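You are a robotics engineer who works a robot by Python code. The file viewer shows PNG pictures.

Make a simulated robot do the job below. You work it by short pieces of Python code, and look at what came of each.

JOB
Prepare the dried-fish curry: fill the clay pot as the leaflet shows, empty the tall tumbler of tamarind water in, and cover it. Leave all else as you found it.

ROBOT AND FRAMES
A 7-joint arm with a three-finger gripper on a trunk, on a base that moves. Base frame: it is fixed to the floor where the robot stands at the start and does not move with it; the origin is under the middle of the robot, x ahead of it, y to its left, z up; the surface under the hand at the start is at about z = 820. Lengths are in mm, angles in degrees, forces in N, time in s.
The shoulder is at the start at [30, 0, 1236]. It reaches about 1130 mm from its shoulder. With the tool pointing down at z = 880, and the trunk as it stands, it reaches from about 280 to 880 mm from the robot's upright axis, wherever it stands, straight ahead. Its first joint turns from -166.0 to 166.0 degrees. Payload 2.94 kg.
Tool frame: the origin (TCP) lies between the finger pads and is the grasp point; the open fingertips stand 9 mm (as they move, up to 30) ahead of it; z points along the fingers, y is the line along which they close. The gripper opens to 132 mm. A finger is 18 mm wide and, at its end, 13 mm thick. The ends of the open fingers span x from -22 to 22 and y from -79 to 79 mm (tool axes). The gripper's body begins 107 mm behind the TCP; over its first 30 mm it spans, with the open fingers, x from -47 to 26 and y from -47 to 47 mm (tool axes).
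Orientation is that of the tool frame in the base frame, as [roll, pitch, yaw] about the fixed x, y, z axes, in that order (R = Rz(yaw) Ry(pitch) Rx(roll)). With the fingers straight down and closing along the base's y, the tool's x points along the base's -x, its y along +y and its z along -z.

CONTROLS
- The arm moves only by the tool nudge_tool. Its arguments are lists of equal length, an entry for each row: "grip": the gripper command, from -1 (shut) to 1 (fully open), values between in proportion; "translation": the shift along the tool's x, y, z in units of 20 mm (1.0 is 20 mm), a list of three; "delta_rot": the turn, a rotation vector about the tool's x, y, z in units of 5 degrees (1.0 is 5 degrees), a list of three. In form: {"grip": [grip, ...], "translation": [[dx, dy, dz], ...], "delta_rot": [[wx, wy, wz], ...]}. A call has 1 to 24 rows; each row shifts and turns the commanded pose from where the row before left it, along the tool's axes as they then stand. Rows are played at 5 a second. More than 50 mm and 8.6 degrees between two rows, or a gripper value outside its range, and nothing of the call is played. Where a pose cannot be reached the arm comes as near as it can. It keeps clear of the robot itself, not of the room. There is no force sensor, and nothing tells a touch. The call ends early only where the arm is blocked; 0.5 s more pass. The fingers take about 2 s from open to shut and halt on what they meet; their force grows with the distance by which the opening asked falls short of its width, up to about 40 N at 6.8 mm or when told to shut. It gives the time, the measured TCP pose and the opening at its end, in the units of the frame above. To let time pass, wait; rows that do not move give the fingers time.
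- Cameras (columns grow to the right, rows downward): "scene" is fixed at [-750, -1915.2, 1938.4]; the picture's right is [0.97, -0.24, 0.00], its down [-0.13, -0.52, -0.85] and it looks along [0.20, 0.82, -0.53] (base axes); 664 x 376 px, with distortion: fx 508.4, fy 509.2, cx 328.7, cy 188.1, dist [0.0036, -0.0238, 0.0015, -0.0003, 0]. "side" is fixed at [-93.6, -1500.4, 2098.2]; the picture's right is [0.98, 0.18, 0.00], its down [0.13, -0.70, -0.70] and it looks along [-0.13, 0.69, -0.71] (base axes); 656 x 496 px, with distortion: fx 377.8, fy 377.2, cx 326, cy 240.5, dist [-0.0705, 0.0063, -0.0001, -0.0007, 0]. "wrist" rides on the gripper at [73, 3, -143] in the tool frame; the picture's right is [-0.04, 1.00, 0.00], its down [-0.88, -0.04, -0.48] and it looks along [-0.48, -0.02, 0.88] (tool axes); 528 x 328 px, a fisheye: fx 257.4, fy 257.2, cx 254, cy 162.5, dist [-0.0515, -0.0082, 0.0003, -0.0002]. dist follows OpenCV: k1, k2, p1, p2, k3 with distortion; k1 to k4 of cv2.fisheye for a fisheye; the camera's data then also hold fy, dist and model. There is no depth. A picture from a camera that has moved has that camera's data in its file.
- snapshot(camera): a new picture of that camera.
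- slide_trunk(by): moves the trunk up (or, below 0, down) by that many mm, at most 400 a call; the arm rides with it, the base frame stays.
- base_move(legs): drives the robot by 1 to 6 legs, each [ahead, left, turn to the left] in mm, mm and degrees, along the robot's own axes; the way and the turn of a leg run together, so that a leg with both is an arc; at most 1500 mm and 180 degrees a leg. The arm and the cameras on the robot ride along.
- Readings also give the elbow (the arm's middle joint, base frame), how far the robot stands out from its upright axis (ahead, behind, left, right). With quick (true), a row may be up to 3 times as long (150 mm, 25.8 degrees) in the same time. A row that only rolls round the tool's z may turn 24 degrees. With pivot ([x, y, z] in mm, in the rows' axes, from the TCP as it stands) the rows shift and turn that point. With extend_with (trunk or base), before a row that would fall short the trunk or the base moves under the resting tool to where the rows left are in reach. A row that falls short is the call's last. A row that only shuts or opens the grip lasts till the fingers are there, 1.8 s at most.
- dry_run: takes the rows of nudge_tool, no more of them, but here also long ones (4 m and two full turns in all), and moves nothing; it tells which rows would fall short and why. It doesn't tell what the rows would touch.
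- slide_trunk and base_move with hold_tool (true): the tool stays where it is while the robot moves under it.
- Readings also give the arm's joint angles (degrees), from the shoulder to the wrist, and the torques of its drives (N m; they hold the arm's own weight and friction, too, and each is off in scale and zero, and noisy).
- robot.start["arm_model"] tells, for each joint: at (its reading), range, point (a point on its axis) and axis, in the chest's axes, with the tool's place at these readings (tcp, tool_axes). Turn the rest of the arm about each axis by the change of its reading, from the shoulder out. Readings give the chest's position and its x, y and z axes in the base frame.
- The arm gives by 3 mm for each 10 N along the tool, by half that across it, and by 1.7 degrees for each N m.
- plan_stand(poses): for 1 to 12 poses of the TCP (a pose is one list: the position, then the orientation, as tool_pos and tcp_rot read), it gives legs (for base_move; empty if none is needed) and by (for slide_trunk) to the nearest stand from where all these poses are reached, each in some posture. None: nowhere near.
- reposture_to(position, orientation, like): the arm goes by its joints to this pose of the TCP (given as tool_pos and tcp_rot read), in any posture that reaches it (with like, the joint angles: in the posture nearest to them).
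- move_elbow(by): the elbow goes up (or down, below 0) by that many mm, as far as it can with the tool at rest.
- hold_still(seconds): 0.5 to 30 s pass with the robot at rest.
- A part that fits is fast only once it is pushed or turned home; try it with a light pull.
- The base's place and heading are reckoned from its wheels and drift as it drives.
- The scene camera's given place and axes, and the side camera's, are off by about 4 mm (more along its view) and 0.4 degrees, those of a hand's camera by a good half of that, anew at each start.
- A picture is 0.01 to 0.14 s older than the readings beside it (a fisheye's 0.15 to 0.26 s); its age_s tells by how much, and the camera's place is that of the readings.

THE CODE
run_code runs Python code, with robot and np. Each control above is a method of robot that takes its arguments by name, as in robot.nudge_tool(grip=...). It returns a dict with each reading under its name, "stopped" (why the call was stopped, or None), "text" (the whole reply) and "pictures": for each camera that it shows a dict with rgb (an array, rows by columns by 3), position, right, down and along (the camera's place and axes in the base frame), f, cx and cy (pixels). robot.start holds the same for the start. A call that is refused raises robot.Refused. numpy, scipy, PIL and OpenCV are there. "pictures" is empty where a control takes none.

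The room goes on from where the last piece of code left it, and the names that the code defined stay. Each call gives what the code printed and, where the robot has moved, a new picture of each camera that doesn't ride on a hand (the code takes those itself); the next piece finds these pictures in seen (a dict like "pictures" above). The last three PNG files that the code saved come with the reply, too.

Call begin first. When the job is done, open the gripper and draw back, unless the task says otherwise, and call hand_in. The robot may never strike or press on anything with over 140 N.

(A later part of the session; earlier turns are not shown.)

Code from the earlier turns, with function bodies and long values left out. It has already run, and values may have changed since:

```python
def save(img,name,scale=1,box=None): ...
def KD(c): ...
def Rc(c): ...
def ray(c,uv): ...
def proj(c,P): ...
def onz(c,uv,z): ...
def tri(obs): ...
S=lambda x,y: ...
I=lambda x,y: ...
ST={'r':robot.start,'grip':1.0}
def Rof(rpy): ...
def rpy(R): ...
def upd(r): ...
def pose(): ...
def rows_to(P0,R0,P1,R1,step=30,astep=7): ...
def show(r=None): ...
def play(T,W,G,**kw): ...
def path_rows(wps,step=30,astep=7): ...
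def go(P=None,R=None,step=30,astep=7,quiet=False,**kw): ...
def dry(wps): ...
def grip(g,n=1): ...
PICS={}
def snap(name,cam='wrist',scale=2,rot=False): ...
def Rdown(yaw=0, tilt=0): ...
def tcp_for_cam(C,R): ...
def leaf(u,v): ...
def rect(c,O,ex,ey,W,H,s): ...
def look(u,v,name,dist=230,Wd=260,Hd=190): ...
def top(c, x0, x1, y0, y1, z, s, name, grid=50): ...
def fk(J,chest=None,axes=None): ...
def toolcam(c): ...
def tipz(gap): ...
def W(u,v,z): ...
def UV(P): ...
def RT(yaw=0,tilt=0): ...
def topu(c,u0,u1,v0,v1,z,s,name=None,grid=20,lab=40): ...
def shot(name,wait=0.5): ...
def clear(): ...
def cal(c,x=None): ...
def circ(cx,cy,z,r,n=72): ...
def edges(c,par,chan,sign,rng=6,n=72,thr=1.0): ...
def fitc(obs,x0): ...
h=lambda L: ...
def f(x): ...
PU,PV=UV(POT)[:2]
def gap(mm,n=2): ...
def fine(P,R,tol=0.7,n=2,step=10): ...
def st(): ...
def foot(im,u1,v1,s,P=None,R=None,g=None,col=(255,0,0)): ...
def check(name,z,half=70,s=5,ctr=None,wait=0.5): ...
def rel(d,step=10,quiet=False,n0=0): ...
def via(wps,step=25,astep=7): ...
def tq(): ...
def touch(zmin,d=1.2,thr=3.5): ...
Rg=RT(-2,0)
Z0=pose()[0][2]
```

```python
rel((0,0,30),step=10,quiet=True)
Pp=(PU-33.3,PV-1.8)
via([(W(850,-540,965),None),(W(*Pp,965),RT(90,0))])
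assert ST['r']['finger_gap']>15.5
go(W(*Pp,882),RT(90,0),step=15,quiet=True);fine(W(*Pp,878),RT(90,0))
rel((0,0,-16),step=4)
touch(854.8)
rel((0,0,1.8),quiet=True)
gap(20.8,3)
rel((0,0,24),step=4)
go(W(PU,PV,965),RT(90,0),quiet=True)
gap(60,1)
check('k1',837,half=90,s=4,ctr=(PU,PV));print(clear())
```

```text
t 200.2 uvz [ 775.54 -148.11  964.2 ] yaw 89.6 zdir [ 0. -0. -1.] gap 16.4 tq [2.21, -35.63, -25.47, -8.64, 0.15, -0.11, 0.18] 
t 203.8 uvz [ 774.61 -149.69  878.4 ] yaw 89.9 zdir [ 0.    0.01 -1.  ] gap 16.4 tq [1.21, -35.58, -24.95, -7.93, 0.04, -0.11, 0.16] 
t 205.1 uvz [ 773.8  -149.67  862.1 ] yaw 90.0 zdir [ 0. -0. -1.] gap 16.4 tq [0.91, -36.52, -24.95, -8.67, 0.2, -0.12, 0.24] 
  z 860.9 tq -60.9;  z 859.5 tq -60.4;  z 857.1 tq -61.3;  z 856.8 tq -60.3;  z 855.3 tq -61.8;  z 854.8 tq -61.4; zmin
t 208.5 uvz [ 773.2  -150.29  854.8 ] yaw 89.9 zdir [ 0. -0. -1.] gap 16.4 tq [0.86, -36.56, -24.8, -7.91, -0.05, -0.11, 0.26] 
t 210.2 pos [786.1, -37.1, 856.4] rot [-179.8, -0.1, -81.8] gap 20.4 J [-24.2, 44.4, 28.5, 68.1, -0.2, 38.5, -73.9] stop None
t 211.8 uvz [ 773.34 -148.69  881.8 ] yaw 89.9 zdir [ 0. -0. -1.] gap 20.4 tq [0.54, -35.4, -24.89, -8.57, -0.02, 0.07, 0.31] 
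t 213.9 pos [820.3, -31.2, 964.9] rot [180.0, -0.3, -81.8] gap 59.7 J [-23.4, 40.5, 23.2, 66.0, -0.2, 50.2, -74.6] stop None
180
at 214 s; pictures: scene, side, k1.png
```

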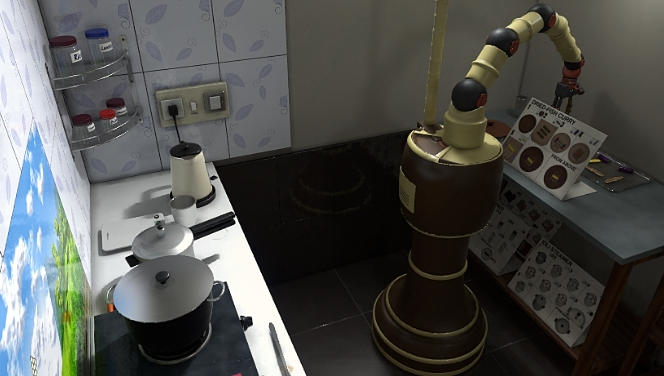

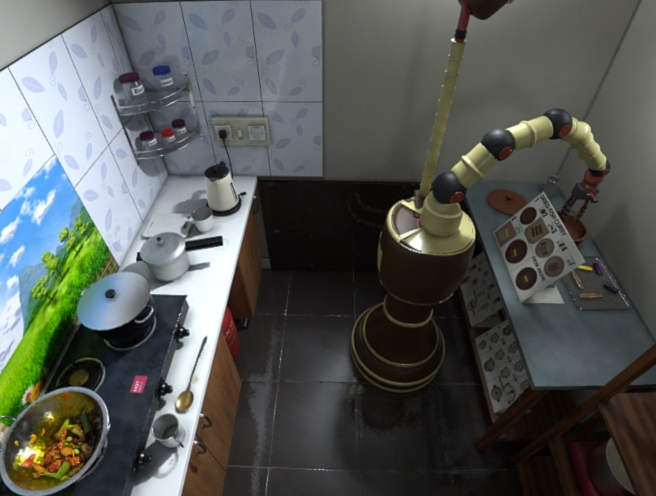

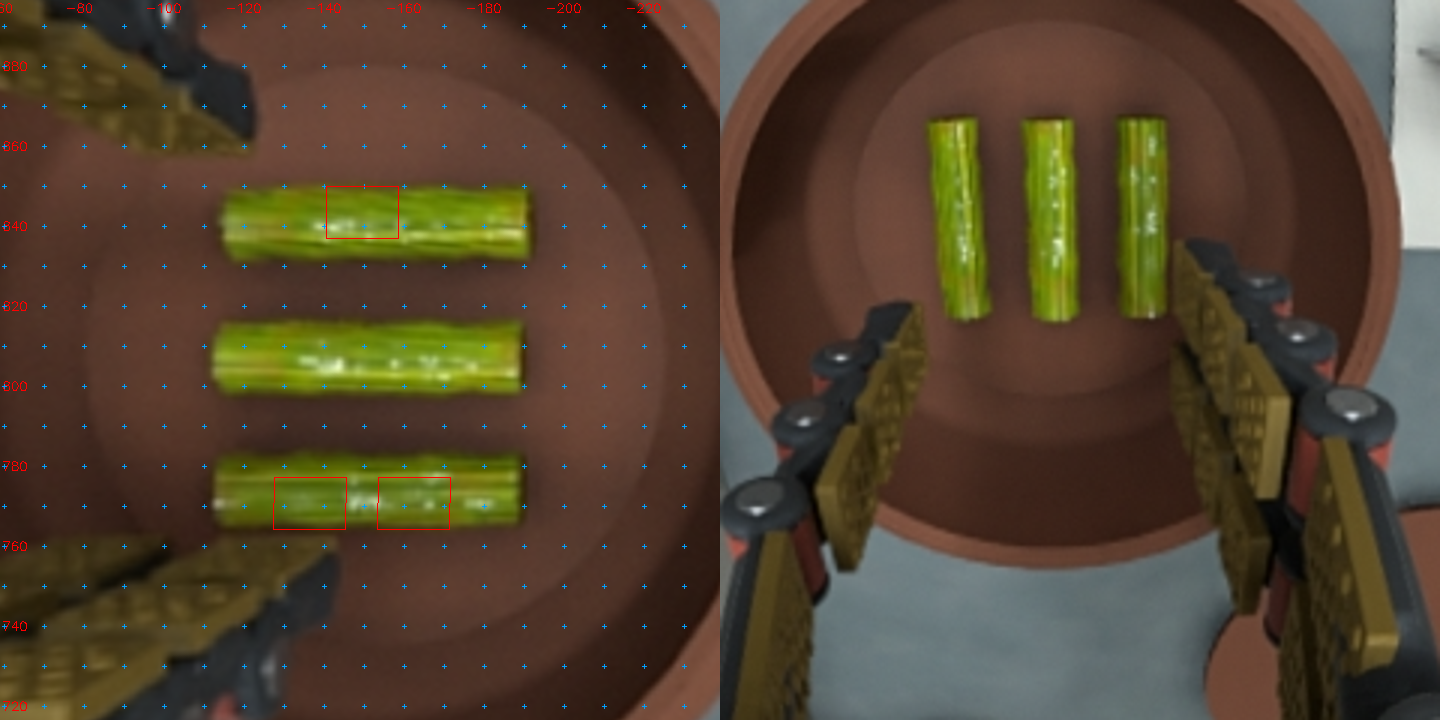

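```python
o2=[(PICS['p1'],h([(399,205),(671,205),(535,333)])),(PICS['p2'],h([(383,172),(658,172),(520,42),(520,310)])),(PICS['p3'],h([(351,172),(626,172),(488,41),(488,308)]))]
print('slope top',fitc(o2,[820,-31,845,88]))
o3=[(PICS['p1'],h([(368,222),(712,215),(540,63),(540,389)])),(PICS['p2'],h([(345,190),(699,190),(520,24),(520,360)])),(PICS['p3'],h([(310,190),(663,190),(485,25),(485,357)]))]
print('rim inner',fitc(o3,[820,-31,898,98]))
for k,uv in [('c1',(520,398)),('c1',(300,403)),('c2',(737,180)),('c2',(690,370)),('c3',(268,180)),('c3',(385,440)),('p2',(520,383)),('p3',(745,80))]:
    print(k,UV(onz(cal(PICS[k]),h(uv),821)))
via([(W(860,-370,965),RT(84,0)),(W(901,-368,915),RT(84,0))])
check('k1',836,half=60,s=6)
via([(W(890,-455,925),RT(-47,8))])
check('k2',836,half=60,s=6,ctr=(911,-477));
```

```text
slope top (array([820.17, -30.56, 839.38,  90.38]), np.float64(0.22275608543667147))
rim inner (array([819.62, -30.2 , 900.48,  96.14]), np.float64(0.3416901347191512))
c1 [ 978.41 -446.94  821.  ]
c1 [ 980.21 -619.51  821.  ]
c2 [ 973.97 -471.47  821.  ]
c2 [ 981.1  -605.37  821.  ]
c3 [ 980.91 -471.66  821.  ]
c3 [ 970.25 -267.62  821.  ]
p2 [ 971.46 -152.7   821.  ]
p3 [974.45 -45.19 821.  ]
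t 217.6 uvz [ 900.28 -368.22  912.9 ] yaw 84.1 zdir [-0.  0. -1.] gap 59.7 tq [1.67, -40.36, -27.55, -11.11, 0.16, -0.12, 0.21] 
t 222.4 uvz [ 890.11 -454.55  924.9 ] yaw -47.0 zdir [ 0.1  -0.1  -0.99] gap 59.7 tq [1.57, -39.44, -27.52, -10.01, -0.2, -0.47, 0.22]
at 223 s; pictures: scene, side, k1.png, k2.png
```

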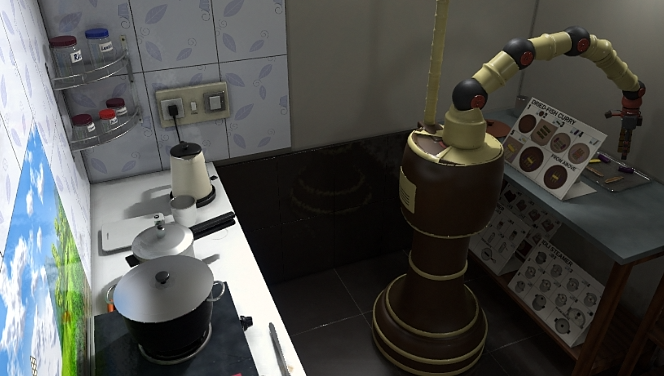

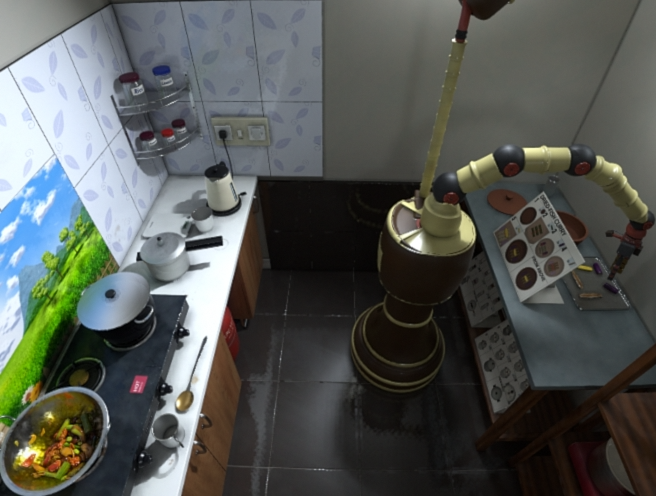

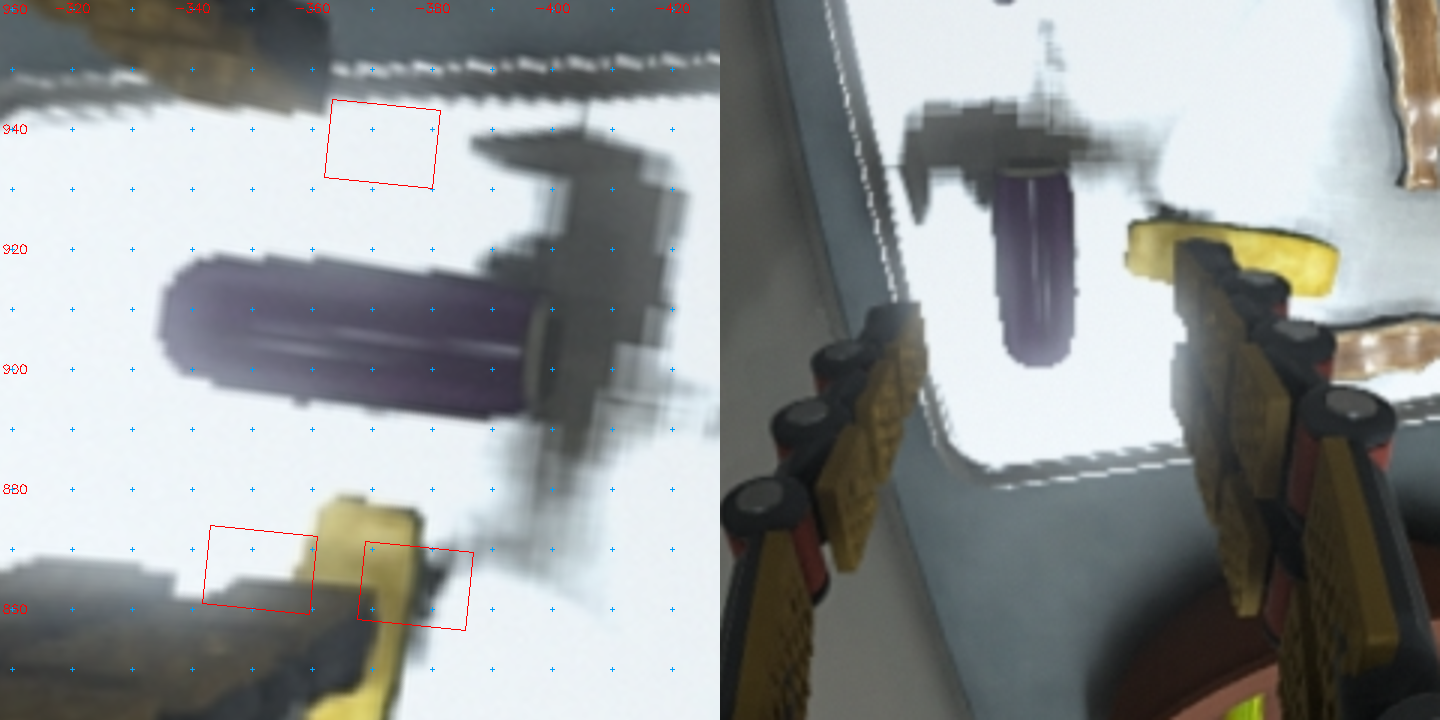

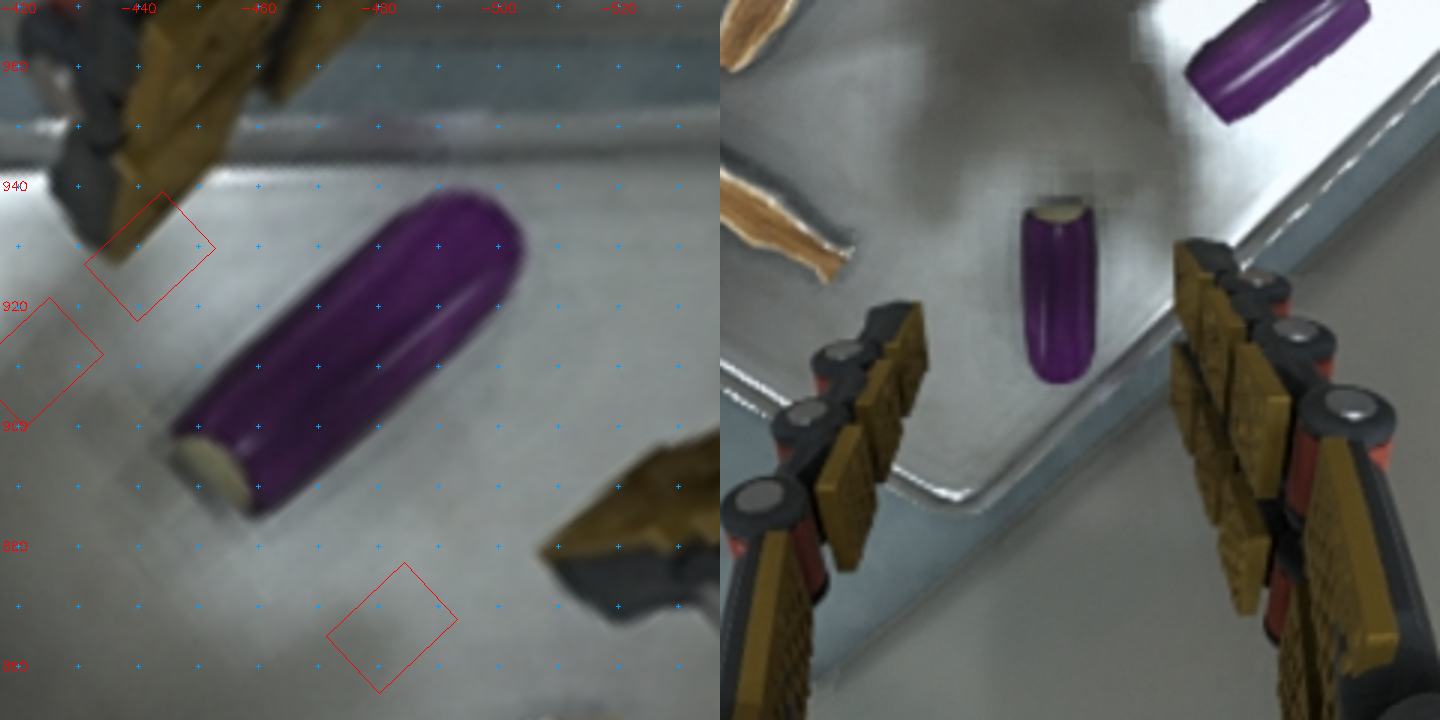

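```python
t=toolcam(cal(PICS['g-0.7']))
def onx(t,uv,x):
    d=ray(t,uv);return t['position']+d*(x-t['position'][0])/d[0]
for n,uv,x in [('pair k1',(436,678),22),('k1 out',(452,681),22),('k2',(450,707),22),('k2 out',(468,709),22),('k3',(462,747),22),('k3 out',(488,750),22),('single k1',(324,711),9),('out',(308,713),9),('k2 out',(294,746),9),('k3 out',(275,793),9)]:
    print(n,onx(t,(uv[0]/1.5-.17,(uv[1]-492)/1.5-.17),x))
gap(34,2)
Rg=RT(-47,6)
def tcp_tip(u,v,z,R,g): return W(u,v,z)-R[:,2]*tipz(g)
Pg=tcp_tip(910,-474,829.5,Rg,30)
go(Pg+[0,0,25],Rg,step=10,quiet=True);fine(Pg+[0,0,22],Rg)
check('k1',835,half=60,s=6);
```

```text
pair k1 [22.   22.14 -2.88]
k1 out [22.   27.82 -6.57]
k2 [ 22.    23.07 -30.71]
k2 out [ 22.    28.64 -32.59]
k3 [ 22.    22.18 -56.48]
k3 out [ 22.    28.81 -58.56]
single k1 [  9.   -22.7   -1.48]
out [  9.   -29.15  -2.77]
k2 out [  9.   -29.48 -29.76]
k3 out [  9.   -29.81 -56.95]
t 224.0 pos [946.5, -321.0, 925.2] rot [-180.0, 7.9, 141.4] gap 33.8 J [-1.2, 49.2, 22.0, 56.5, -7.0, 46.0, 44.5] stop None
t 226.9 uvz [ 908.49 -472.6   881.3 ] yaw -47.1 zdir [ 0.07 -0.08 -0.99] gap 33.8 tq [1.21, -41.36, -27.24, -11.72, -0.24, -0.21, 0.31]
at 227 s; pictures: scene, side, k1.png
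```

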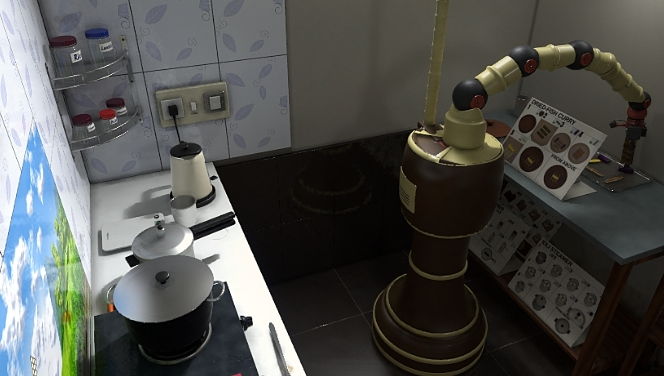

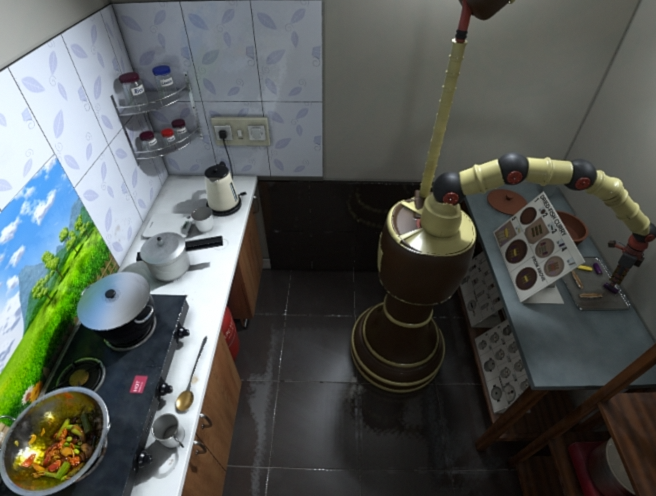

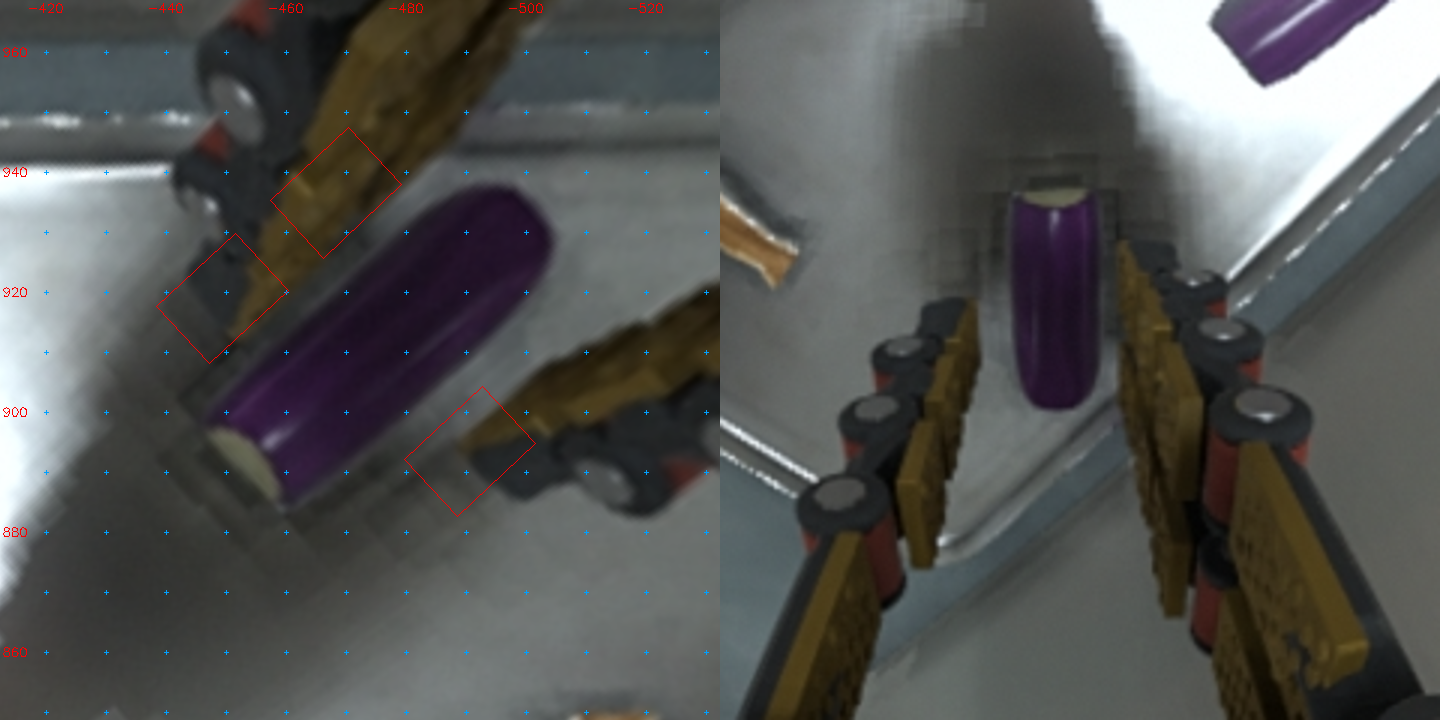

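```python
gap(29,2)
Pg=tcp_tip(908,-472.2,829,Rg,28)
fine(Pg+[0,0,20],Rg)
rel((0,0,-14),step=4)
touch(Pg[2]+0.3)
gap(19.5,3)
Z0=pose()[0][2]
rel((0,0,8),step=3)
upd(robot.hold_still(seconds=1.5));st()
check('k2',843,half=60,s=6);print(Z0)
```

```text
t 228.3 pos [967.7, -336.3, 881.5] rot [-180.0, 5.8, 141.3] gap 28.4 J [0.4, 57.9, 19.2, 49.3, -4.7, 48.7, 41.4] stop None
t 229.4 uvz [ 904.97 -469.05  877.4 ] yaw -47.2 zdir [ 0.07 -0.08 -0.99] gap 28.4 tq [1.55, -41.33, -27.68, -9.72, -0.03, -0.31, 0.21] 
t 230.7 uvz [ 906.06 -467.8   864.1 ] yaw -47.2 zdir [ 0.07 -0.08 -0.99] gap 28.4 tq [1.95, -41.91, -27.01, -10.15, 0.0, -0.45, 0.2] 
  z 862.0 tq -69.3;  z 860.7 tq -69.0;  z 859.6 tq -68.5;  z 857.9 tq -68.2; zmin
t 232.9 uvz [ 906.59 -468.98  857.9 ] yaw -47.2 zdir [ 0.07 -0.08 -0.99] gap 28.4 tq [1.48, -41.36, -26.86, -10.2, -0.04, -0.38, 0.25] 
t 234.0 pos [964.9, -334.4, 859.2] rot [180.0, 6.2, 141.2] gap 24.1 J [0.1, 59.2, 19.9, 49.0, -5.2, 46.9, 42.1] stop None
t 235.0 uvz [ 906.11 -470.94  868.4 ] yaw -47.1 zdir [ 0.07 -0.08 -0.99] gap 24.1 tq [1.02, -40.94, -27.23, -10.73, -0.08, -0.28, 0.25] 
t 236.5 uvz [ 906.31 -470.96  868.2 ] yaw -47.1 zdir [ 0.07 -0.08 -0.99] gap 24.1 tq [1.73, -41.03, -27.31, -10.26, -0.07, -0.24, 0.24] 
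859.2
at 237 s; pictures: scene, side, k2.png
```

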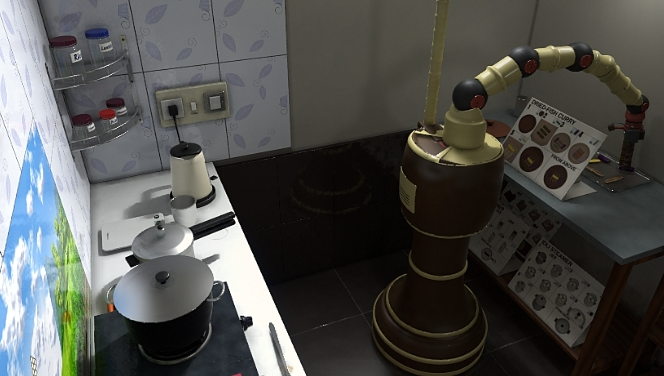

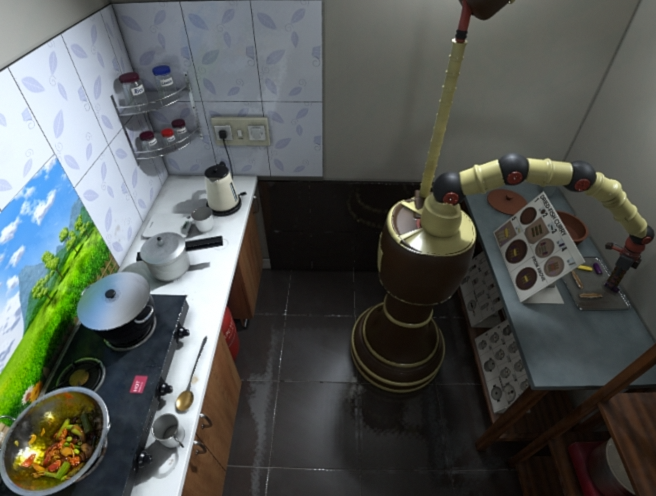

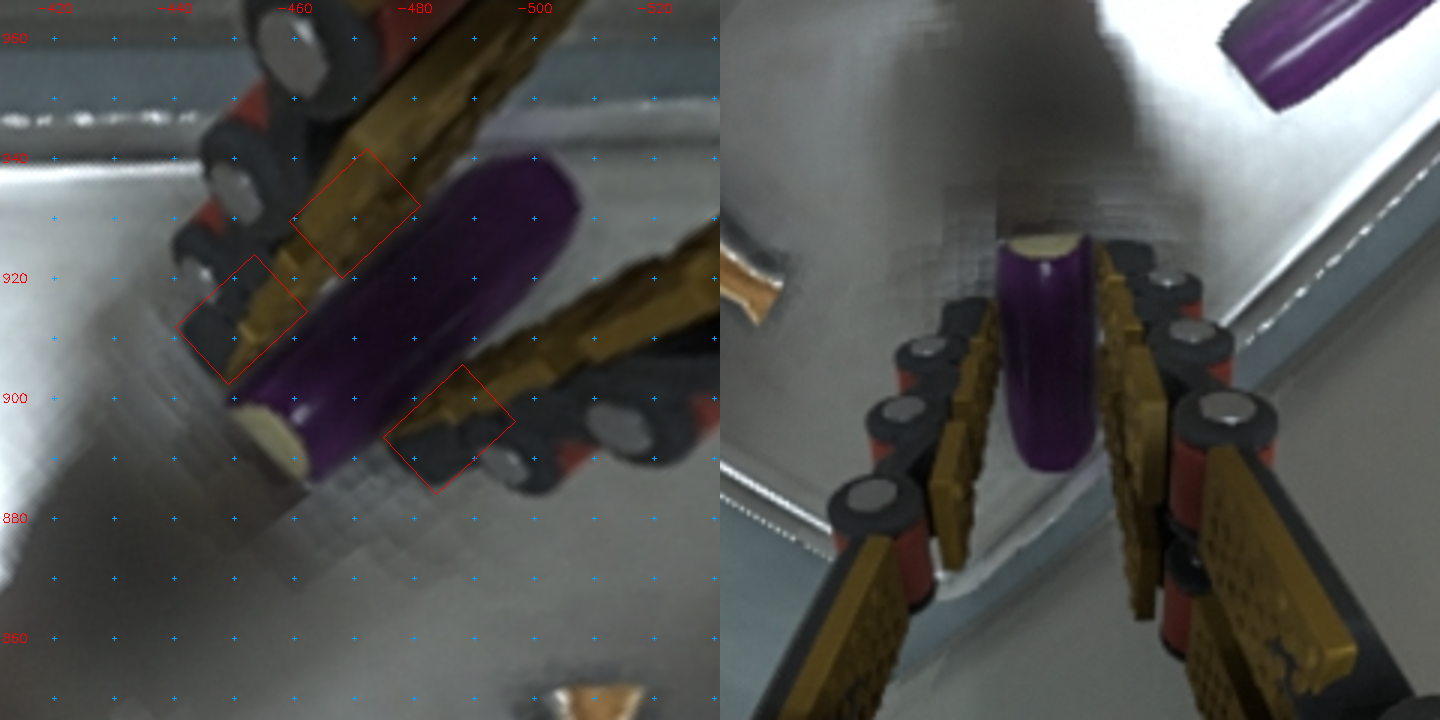

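```python
rel((-8,5,30),step=10,quiet=True)
Pp=(PU-7,PV-56.3)
via([(W(870,-440,968),None),(W(*Pp,968),RT(0,0))])
assert ST['r']['finger_gap']>23
fine(W(*Pp,945),RT(0,0))
go(W(*Pp,895),RT(0,0),step=10,quiet=True);fine(W(*Pp,890),RT(0,0))
check('k1',837,half=90,s=4,ctr=(PU,PV));
```

```text
t 241.7 uvz [ 800.86 -204.55  966.9 ] yaw 0.3 zdir [-0.01  0.   -1.  ] gap 24.1 tq [0.89, -35.38, -26.6, -9.47, 0.09, 0.05, 0.26] 
t 243.2 uvz [ 800.6  -204.92  945.8 ] yaw 0.0 zdir [ 0.   -0.01 -1.  ] gap 24.1 tq [1.77, -35.39, -26.45, -9.54, 0.04, -0.08, 0.29] 
t 246.1 uvz [ 800.64 -203.31  889.9 ] yaw 0.1 zdir [-0.  0. -1.] gap 24.1 tq [1.67, -36.77, -25.84, -8.81, 0.13, -0.02, 0.22]
at 247 s; pictures: scene, side, k1.png
```

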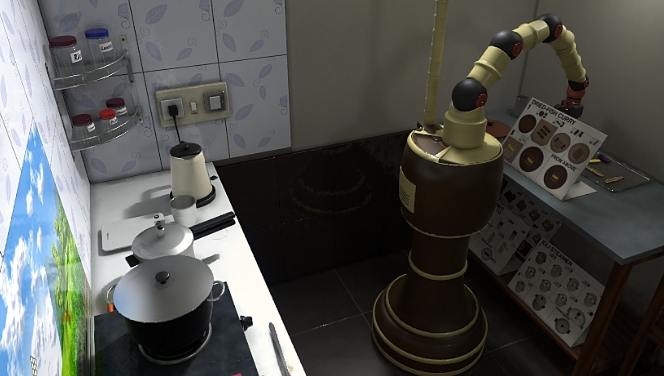

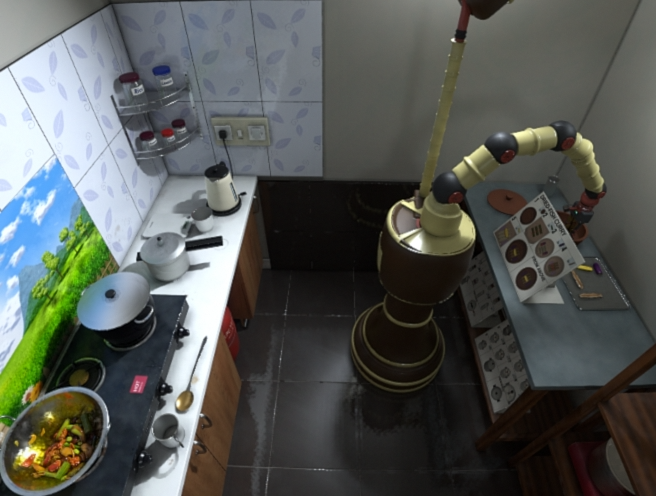

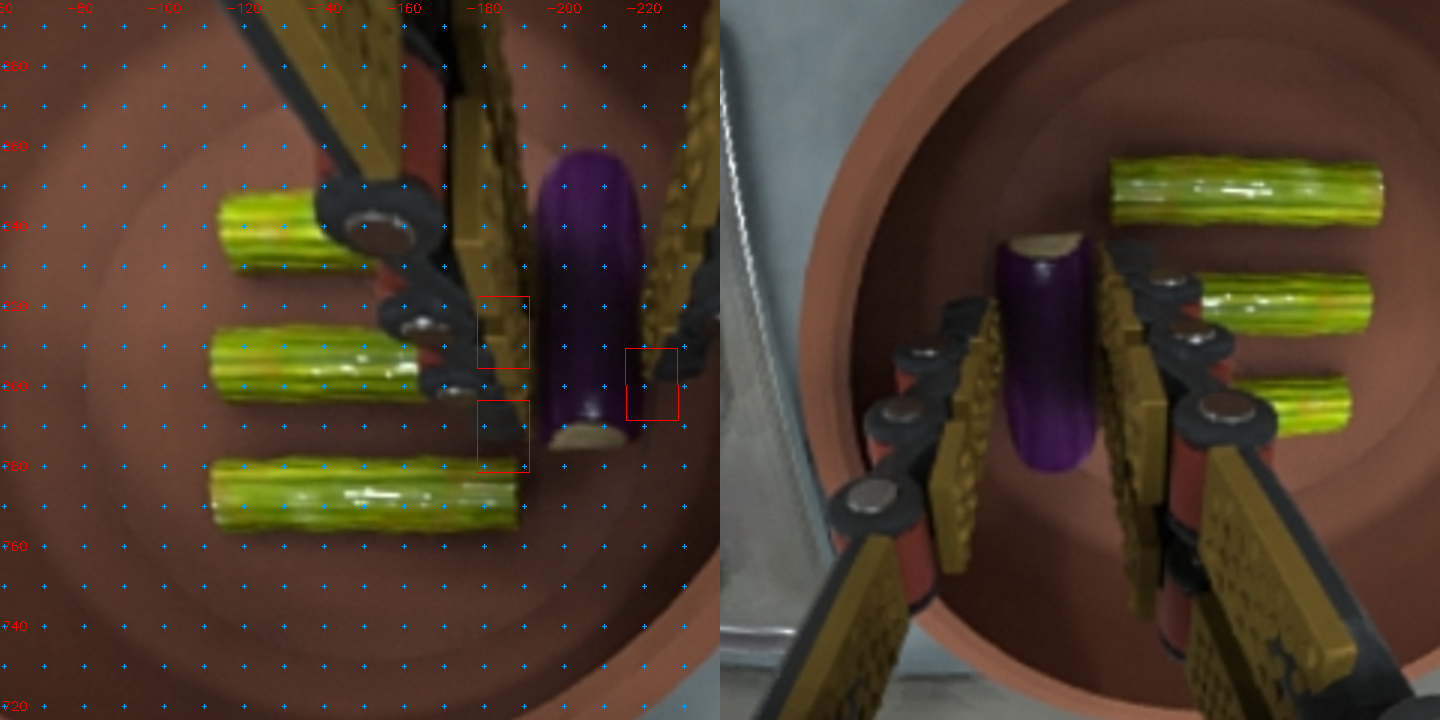

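```python
rel((-1.5,-1.5,-10),step=4)
touch(875.3)
gap(28,4)
rel((0,0,24),step=4)
go(W(PU,PV-30,965),RT(0,0),quiet=True)
go(W(PU+10,PV,965),RT(0,0),quiet=True)
gap(90,1)
check('k1',837,half=90,s=4,ctr=(PU,PV));
```

```text
t 247.6 uvz [ 799.95 -205.93  880.8 ] yaw 0.1 zdir [-0.  0. -1.] gap 24.1 tq [0.9, -36.73, -25.74, -8.57, -0.01, -0.15, 0.2] 
  z 878.4 tq -62.0;  z 877.8 tq -61.7;  z 876.3 tq -62.2;  z 875.8 tq -61.4;  z 873.0 tq -62.6; zmin
t 250.0 uvz [ 799.11 -206.82  873.  ] yaw 0.1 zdir [-0.  0. -1.] gap 24.1 tq [1.64, -36.55, -26.09, -8.06, 0.07, 0.07, 0.23] 
t 251.1 pos [820.7, -89.1, 872.9] rot [179.8, -0.2, -171.6] gap 28.0 J [-18.9, 44.3, 27.8, 66.0, 0.4, 41.8, 10.2] stop None
t 252.7 uvz [ 799.3  -206.24  898.4 ] yaw 0.1 zdir [-0.  0. -1.] gap 28.0 tq [1.68, -36.12, -25.41, -8.46, 0.12, -0.11, 0.17] 
t 256.2 pos [829.0, -28.1, 963.0] rot [-179.9, -0.1, -172.1] gap 90.6 J [-23.3, 41.6, 23.3, 63.7, -0.1, 51.2, 15.4] stop None
at 257 s; pictures: scene, side, k1.png
```

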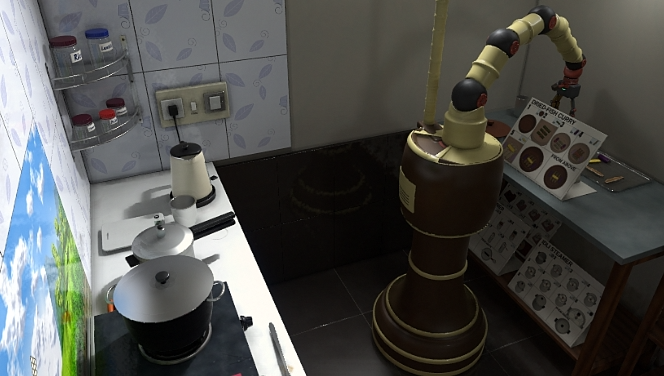

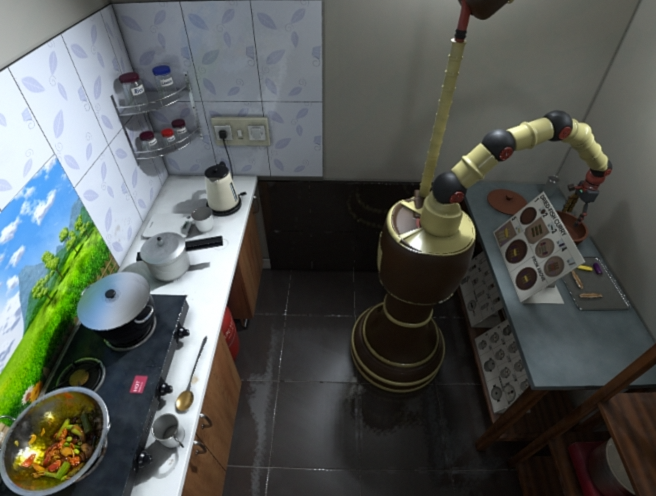

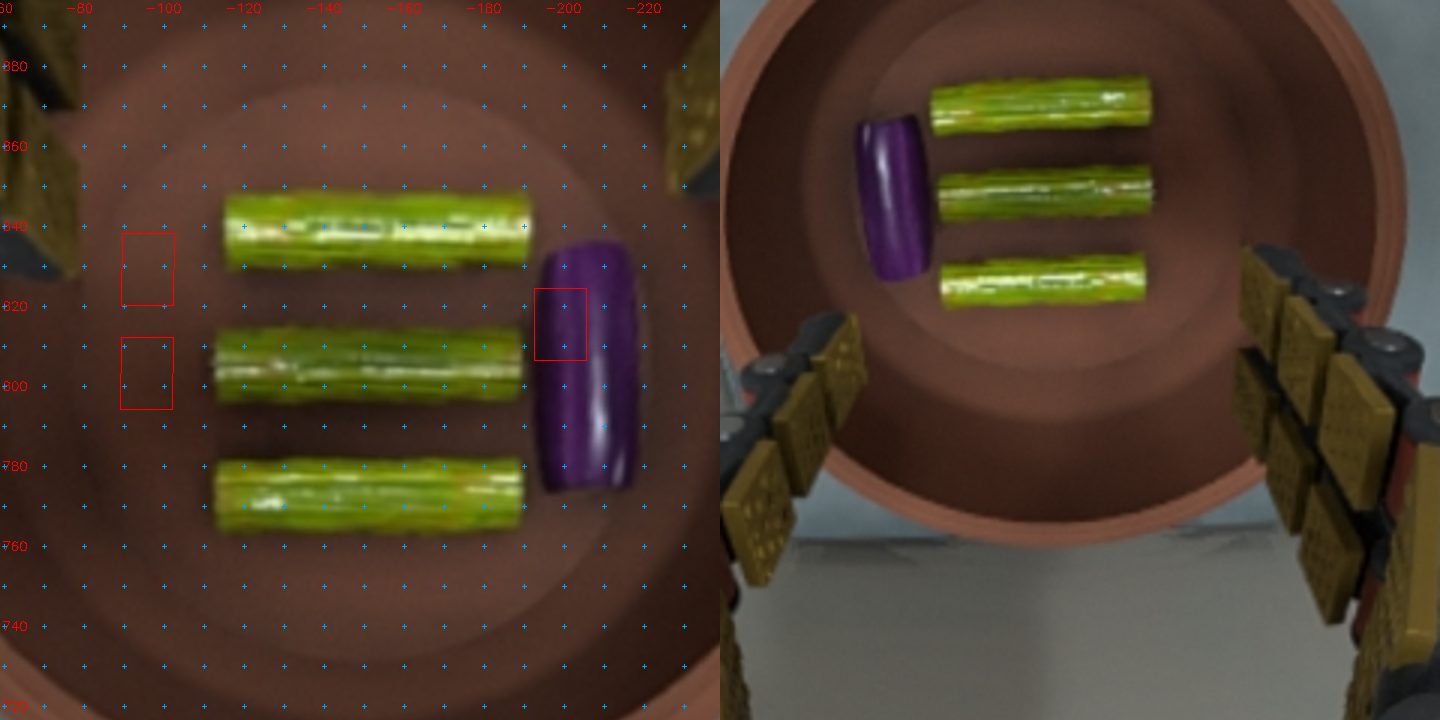

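```python
gap(30,1)
Rg=RT(84,0)
via([(W(860,-330,965),RT(60,0)),(W(905,-367,890),Rg)])
fine(W(907,-367,878),Rg)
check('k1',835,half=60,s=6);
dry([(W(PU,PV+55,965),RT(130,0)),(W(PU,PV+55,875),RT(180,0))]);
```

```text
t 258.2 pos [828.6, -28.4, 962.9] rot [179.9, -0.1, -172.0] gap 29.9 J [-23.2, 41.5, 23.4, 63.8, 0.3, 51.1, 15.0] stop None
t 261.4 uvz [ 906.63 -366.21  892.4 ] yaw 84.4 zdir [-0.   -0.01 -1.  ] gap 29.9 tq [1.94, -40.16, -26.78, -9.95, 0.0, -0.04, 0.36] 
t 262.9 uvz [ 906.44 -367.5   877.3 ] yaw 83.8 zdir [ 0. -0. -1.] gap 29.9 tq [1.26, -41.49, -26.97, -10.65, 0.07, -0.09, 0.18] 
every row is in reach
at 263 s; pictures: scene, side, k1.png
```

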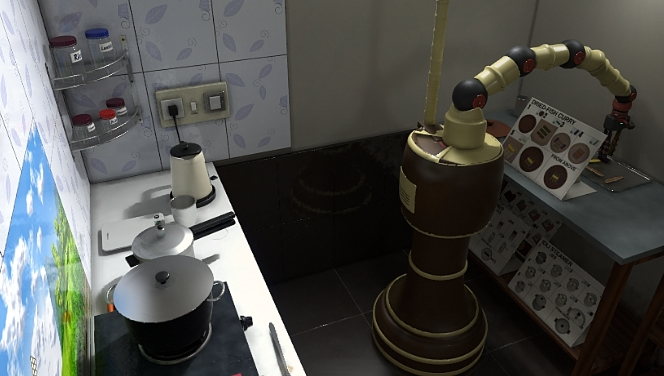

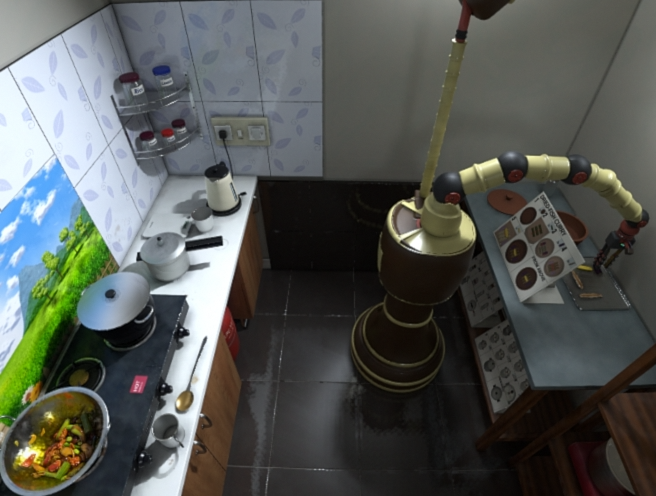

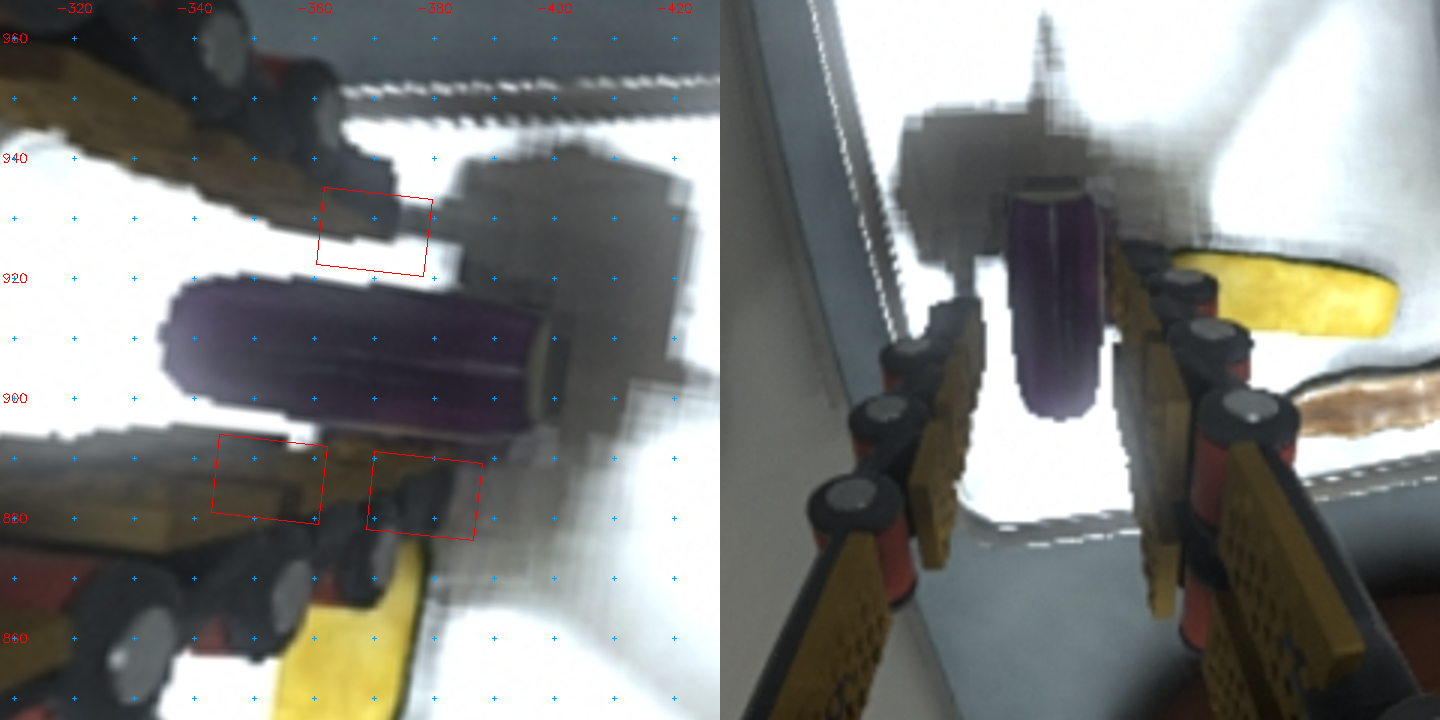

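```python
rel((2,0,-10),step=4)
touch(859.2)
gap(20,3)
Z0=pose()[0][2]
rel((0,0,8),step=3)
upd(robot.hold_still(seconds=1.5));st()
check('k2',843,half=60,s=6);print(Z0)
```

```text
t 264.5 uvz [ 908.27 -368.17  867.4 ] yaw 83.8 zdir [ 0. -0. -1.] gap 29.9 tq [1.51, -41.82, -26.49, -9.42, 0.09, -0.15, 0.15] 
  z 865.8 tq -69.0;  z 863.4 tq -69.0;  z 863.7 tq -69.1;  z 863.4 tq -68.5;  z 859.7 tq -68.2;  z 859.6 tq -70.5;  z 858.2 tq -69.6; zmin
t 269.1 uvz [ 908.15 -368.25  858.2 ] yaw 83.8 zdir [ 0. -0. -1.] gap 29.9 tq [1.31, -42.39, -27.24, -9.98, 0.05, -0.14, 0.24] 
t 270.4 pos [951.7, -233.1, 859.0] rot [179.9, -0.1, -87.9] gap 24.0 J [-6.0, 62.2, 17.6, 46.1, 0.0, 53.9, -86.0] stop None
t 271.4 uvz [ 906.99 -367.88  868.1 ] yaw 83.8 zdir [-0. -0. -1.] gap 24.0 tq [1.92, -41.56, -27.89, -10.33, 0.22, 0.07, 0.13] 
t 272.9 uvz [ 906.98 -367.98  867.9 ] yaw 83.8 zdir [-0. -0. -1.] gap 24.0 tq [1.44, -41.51, -27.41, -10.93, 0.03, -0.07, 0.25] 
859.0
at 273 s; pictures: scene, side, k2.png
```

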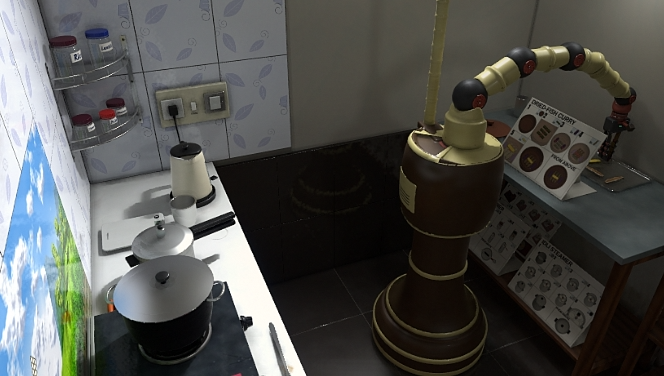

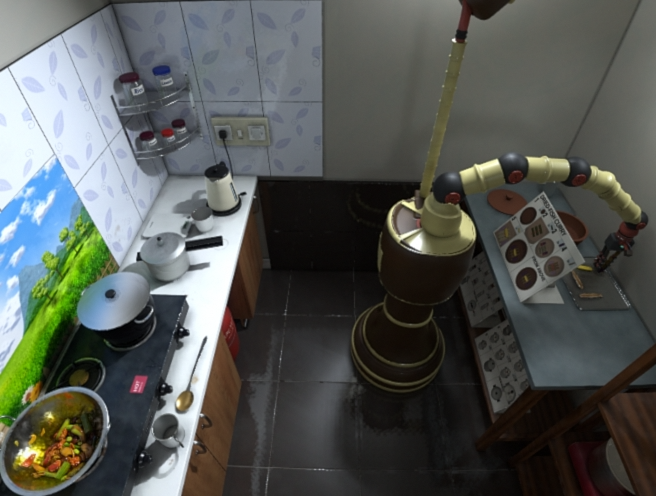

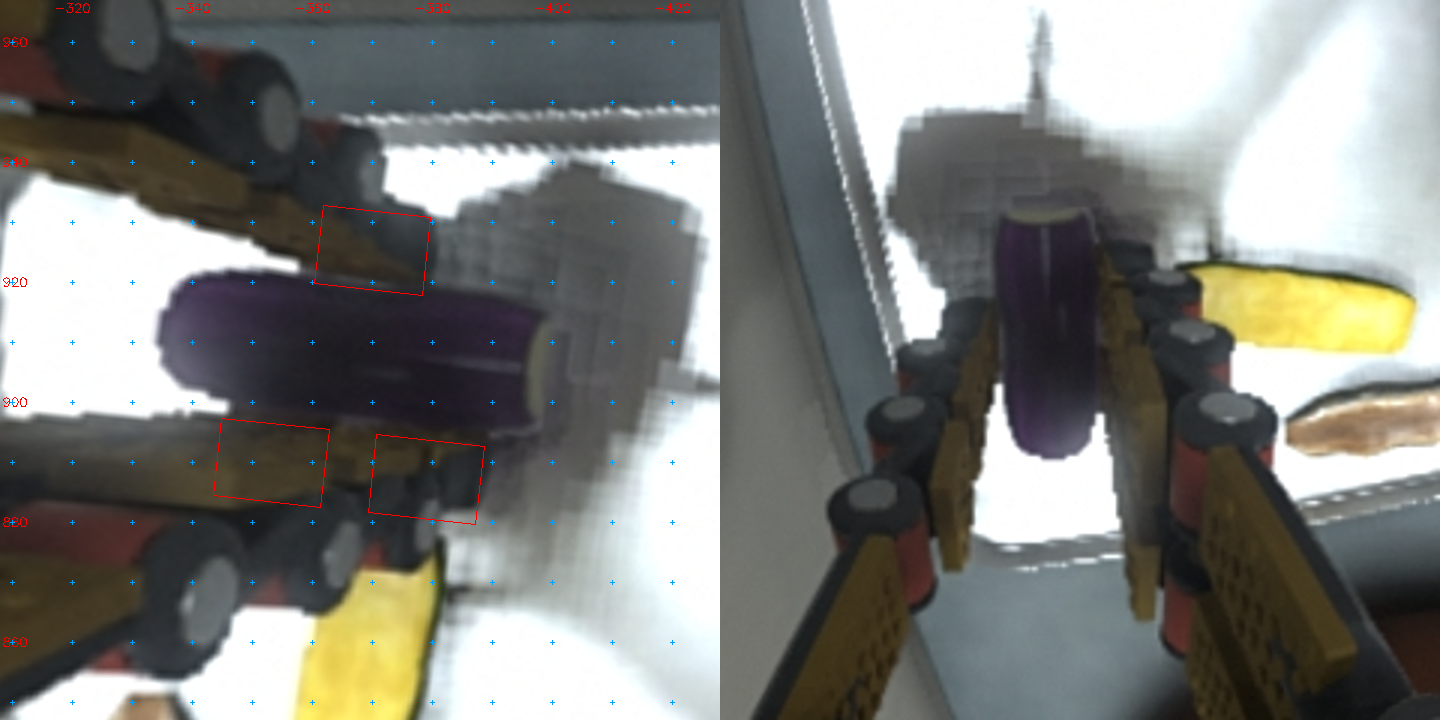

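```python
rel((-5,0,30),step=10,quiet=True)
Pp=(PU,PV+54.3)
via([(W(860,-350,968),None),(W(815,-200,968),RT(130,0)),(W(*Pp,968),RT(180,0))])
assert ST['r']['finger_gap']>23
fine(W(*Pp,945),RT(180,0))
go(W(*Pp,895),RT(180,0),step=10,quiet=True);fine(W(*Pp,890),RT(180,0));show()
check('k1',837,half=90,s=4,ctr=(PU,PV));
```

```text
t 279.2 uvz [805.45 -95.47 968.8 ] yaw -179.9 zdir [ 0.    0.01 -1.  ] gap 24.0 tq [0.97, -37.11, -26.11, -9.81, -0.09, -0.1, 0.29] 
t 281.1 uvz [806.89 -93.26 943.9 ] yaw -179.9 zdir [-0.  0. -1.] gap 24.0 tq [0.85, -37.26, -27.0, -9.83, 0.06, -0.08, 0.32] 
t 283.8 uvz [807.87 -96.23 890.1 ] yaw -179.8 zdir [-0.   -0.01 -1.  ] gap 24.0 tq [0.98, -38.89, -25.91, -9.73, -0.01, -0.06, 0.23] 
t 283.8 pos [813.3, 21.4, 890.1] rot [179.7, 0.1, 8.5] gap 24.0 J [-27.6, 48.2, 24.5, 60.0, -0.3, 47.0, -160.6] stop None
at 284 s; pictures: scene, side, k1.png
```

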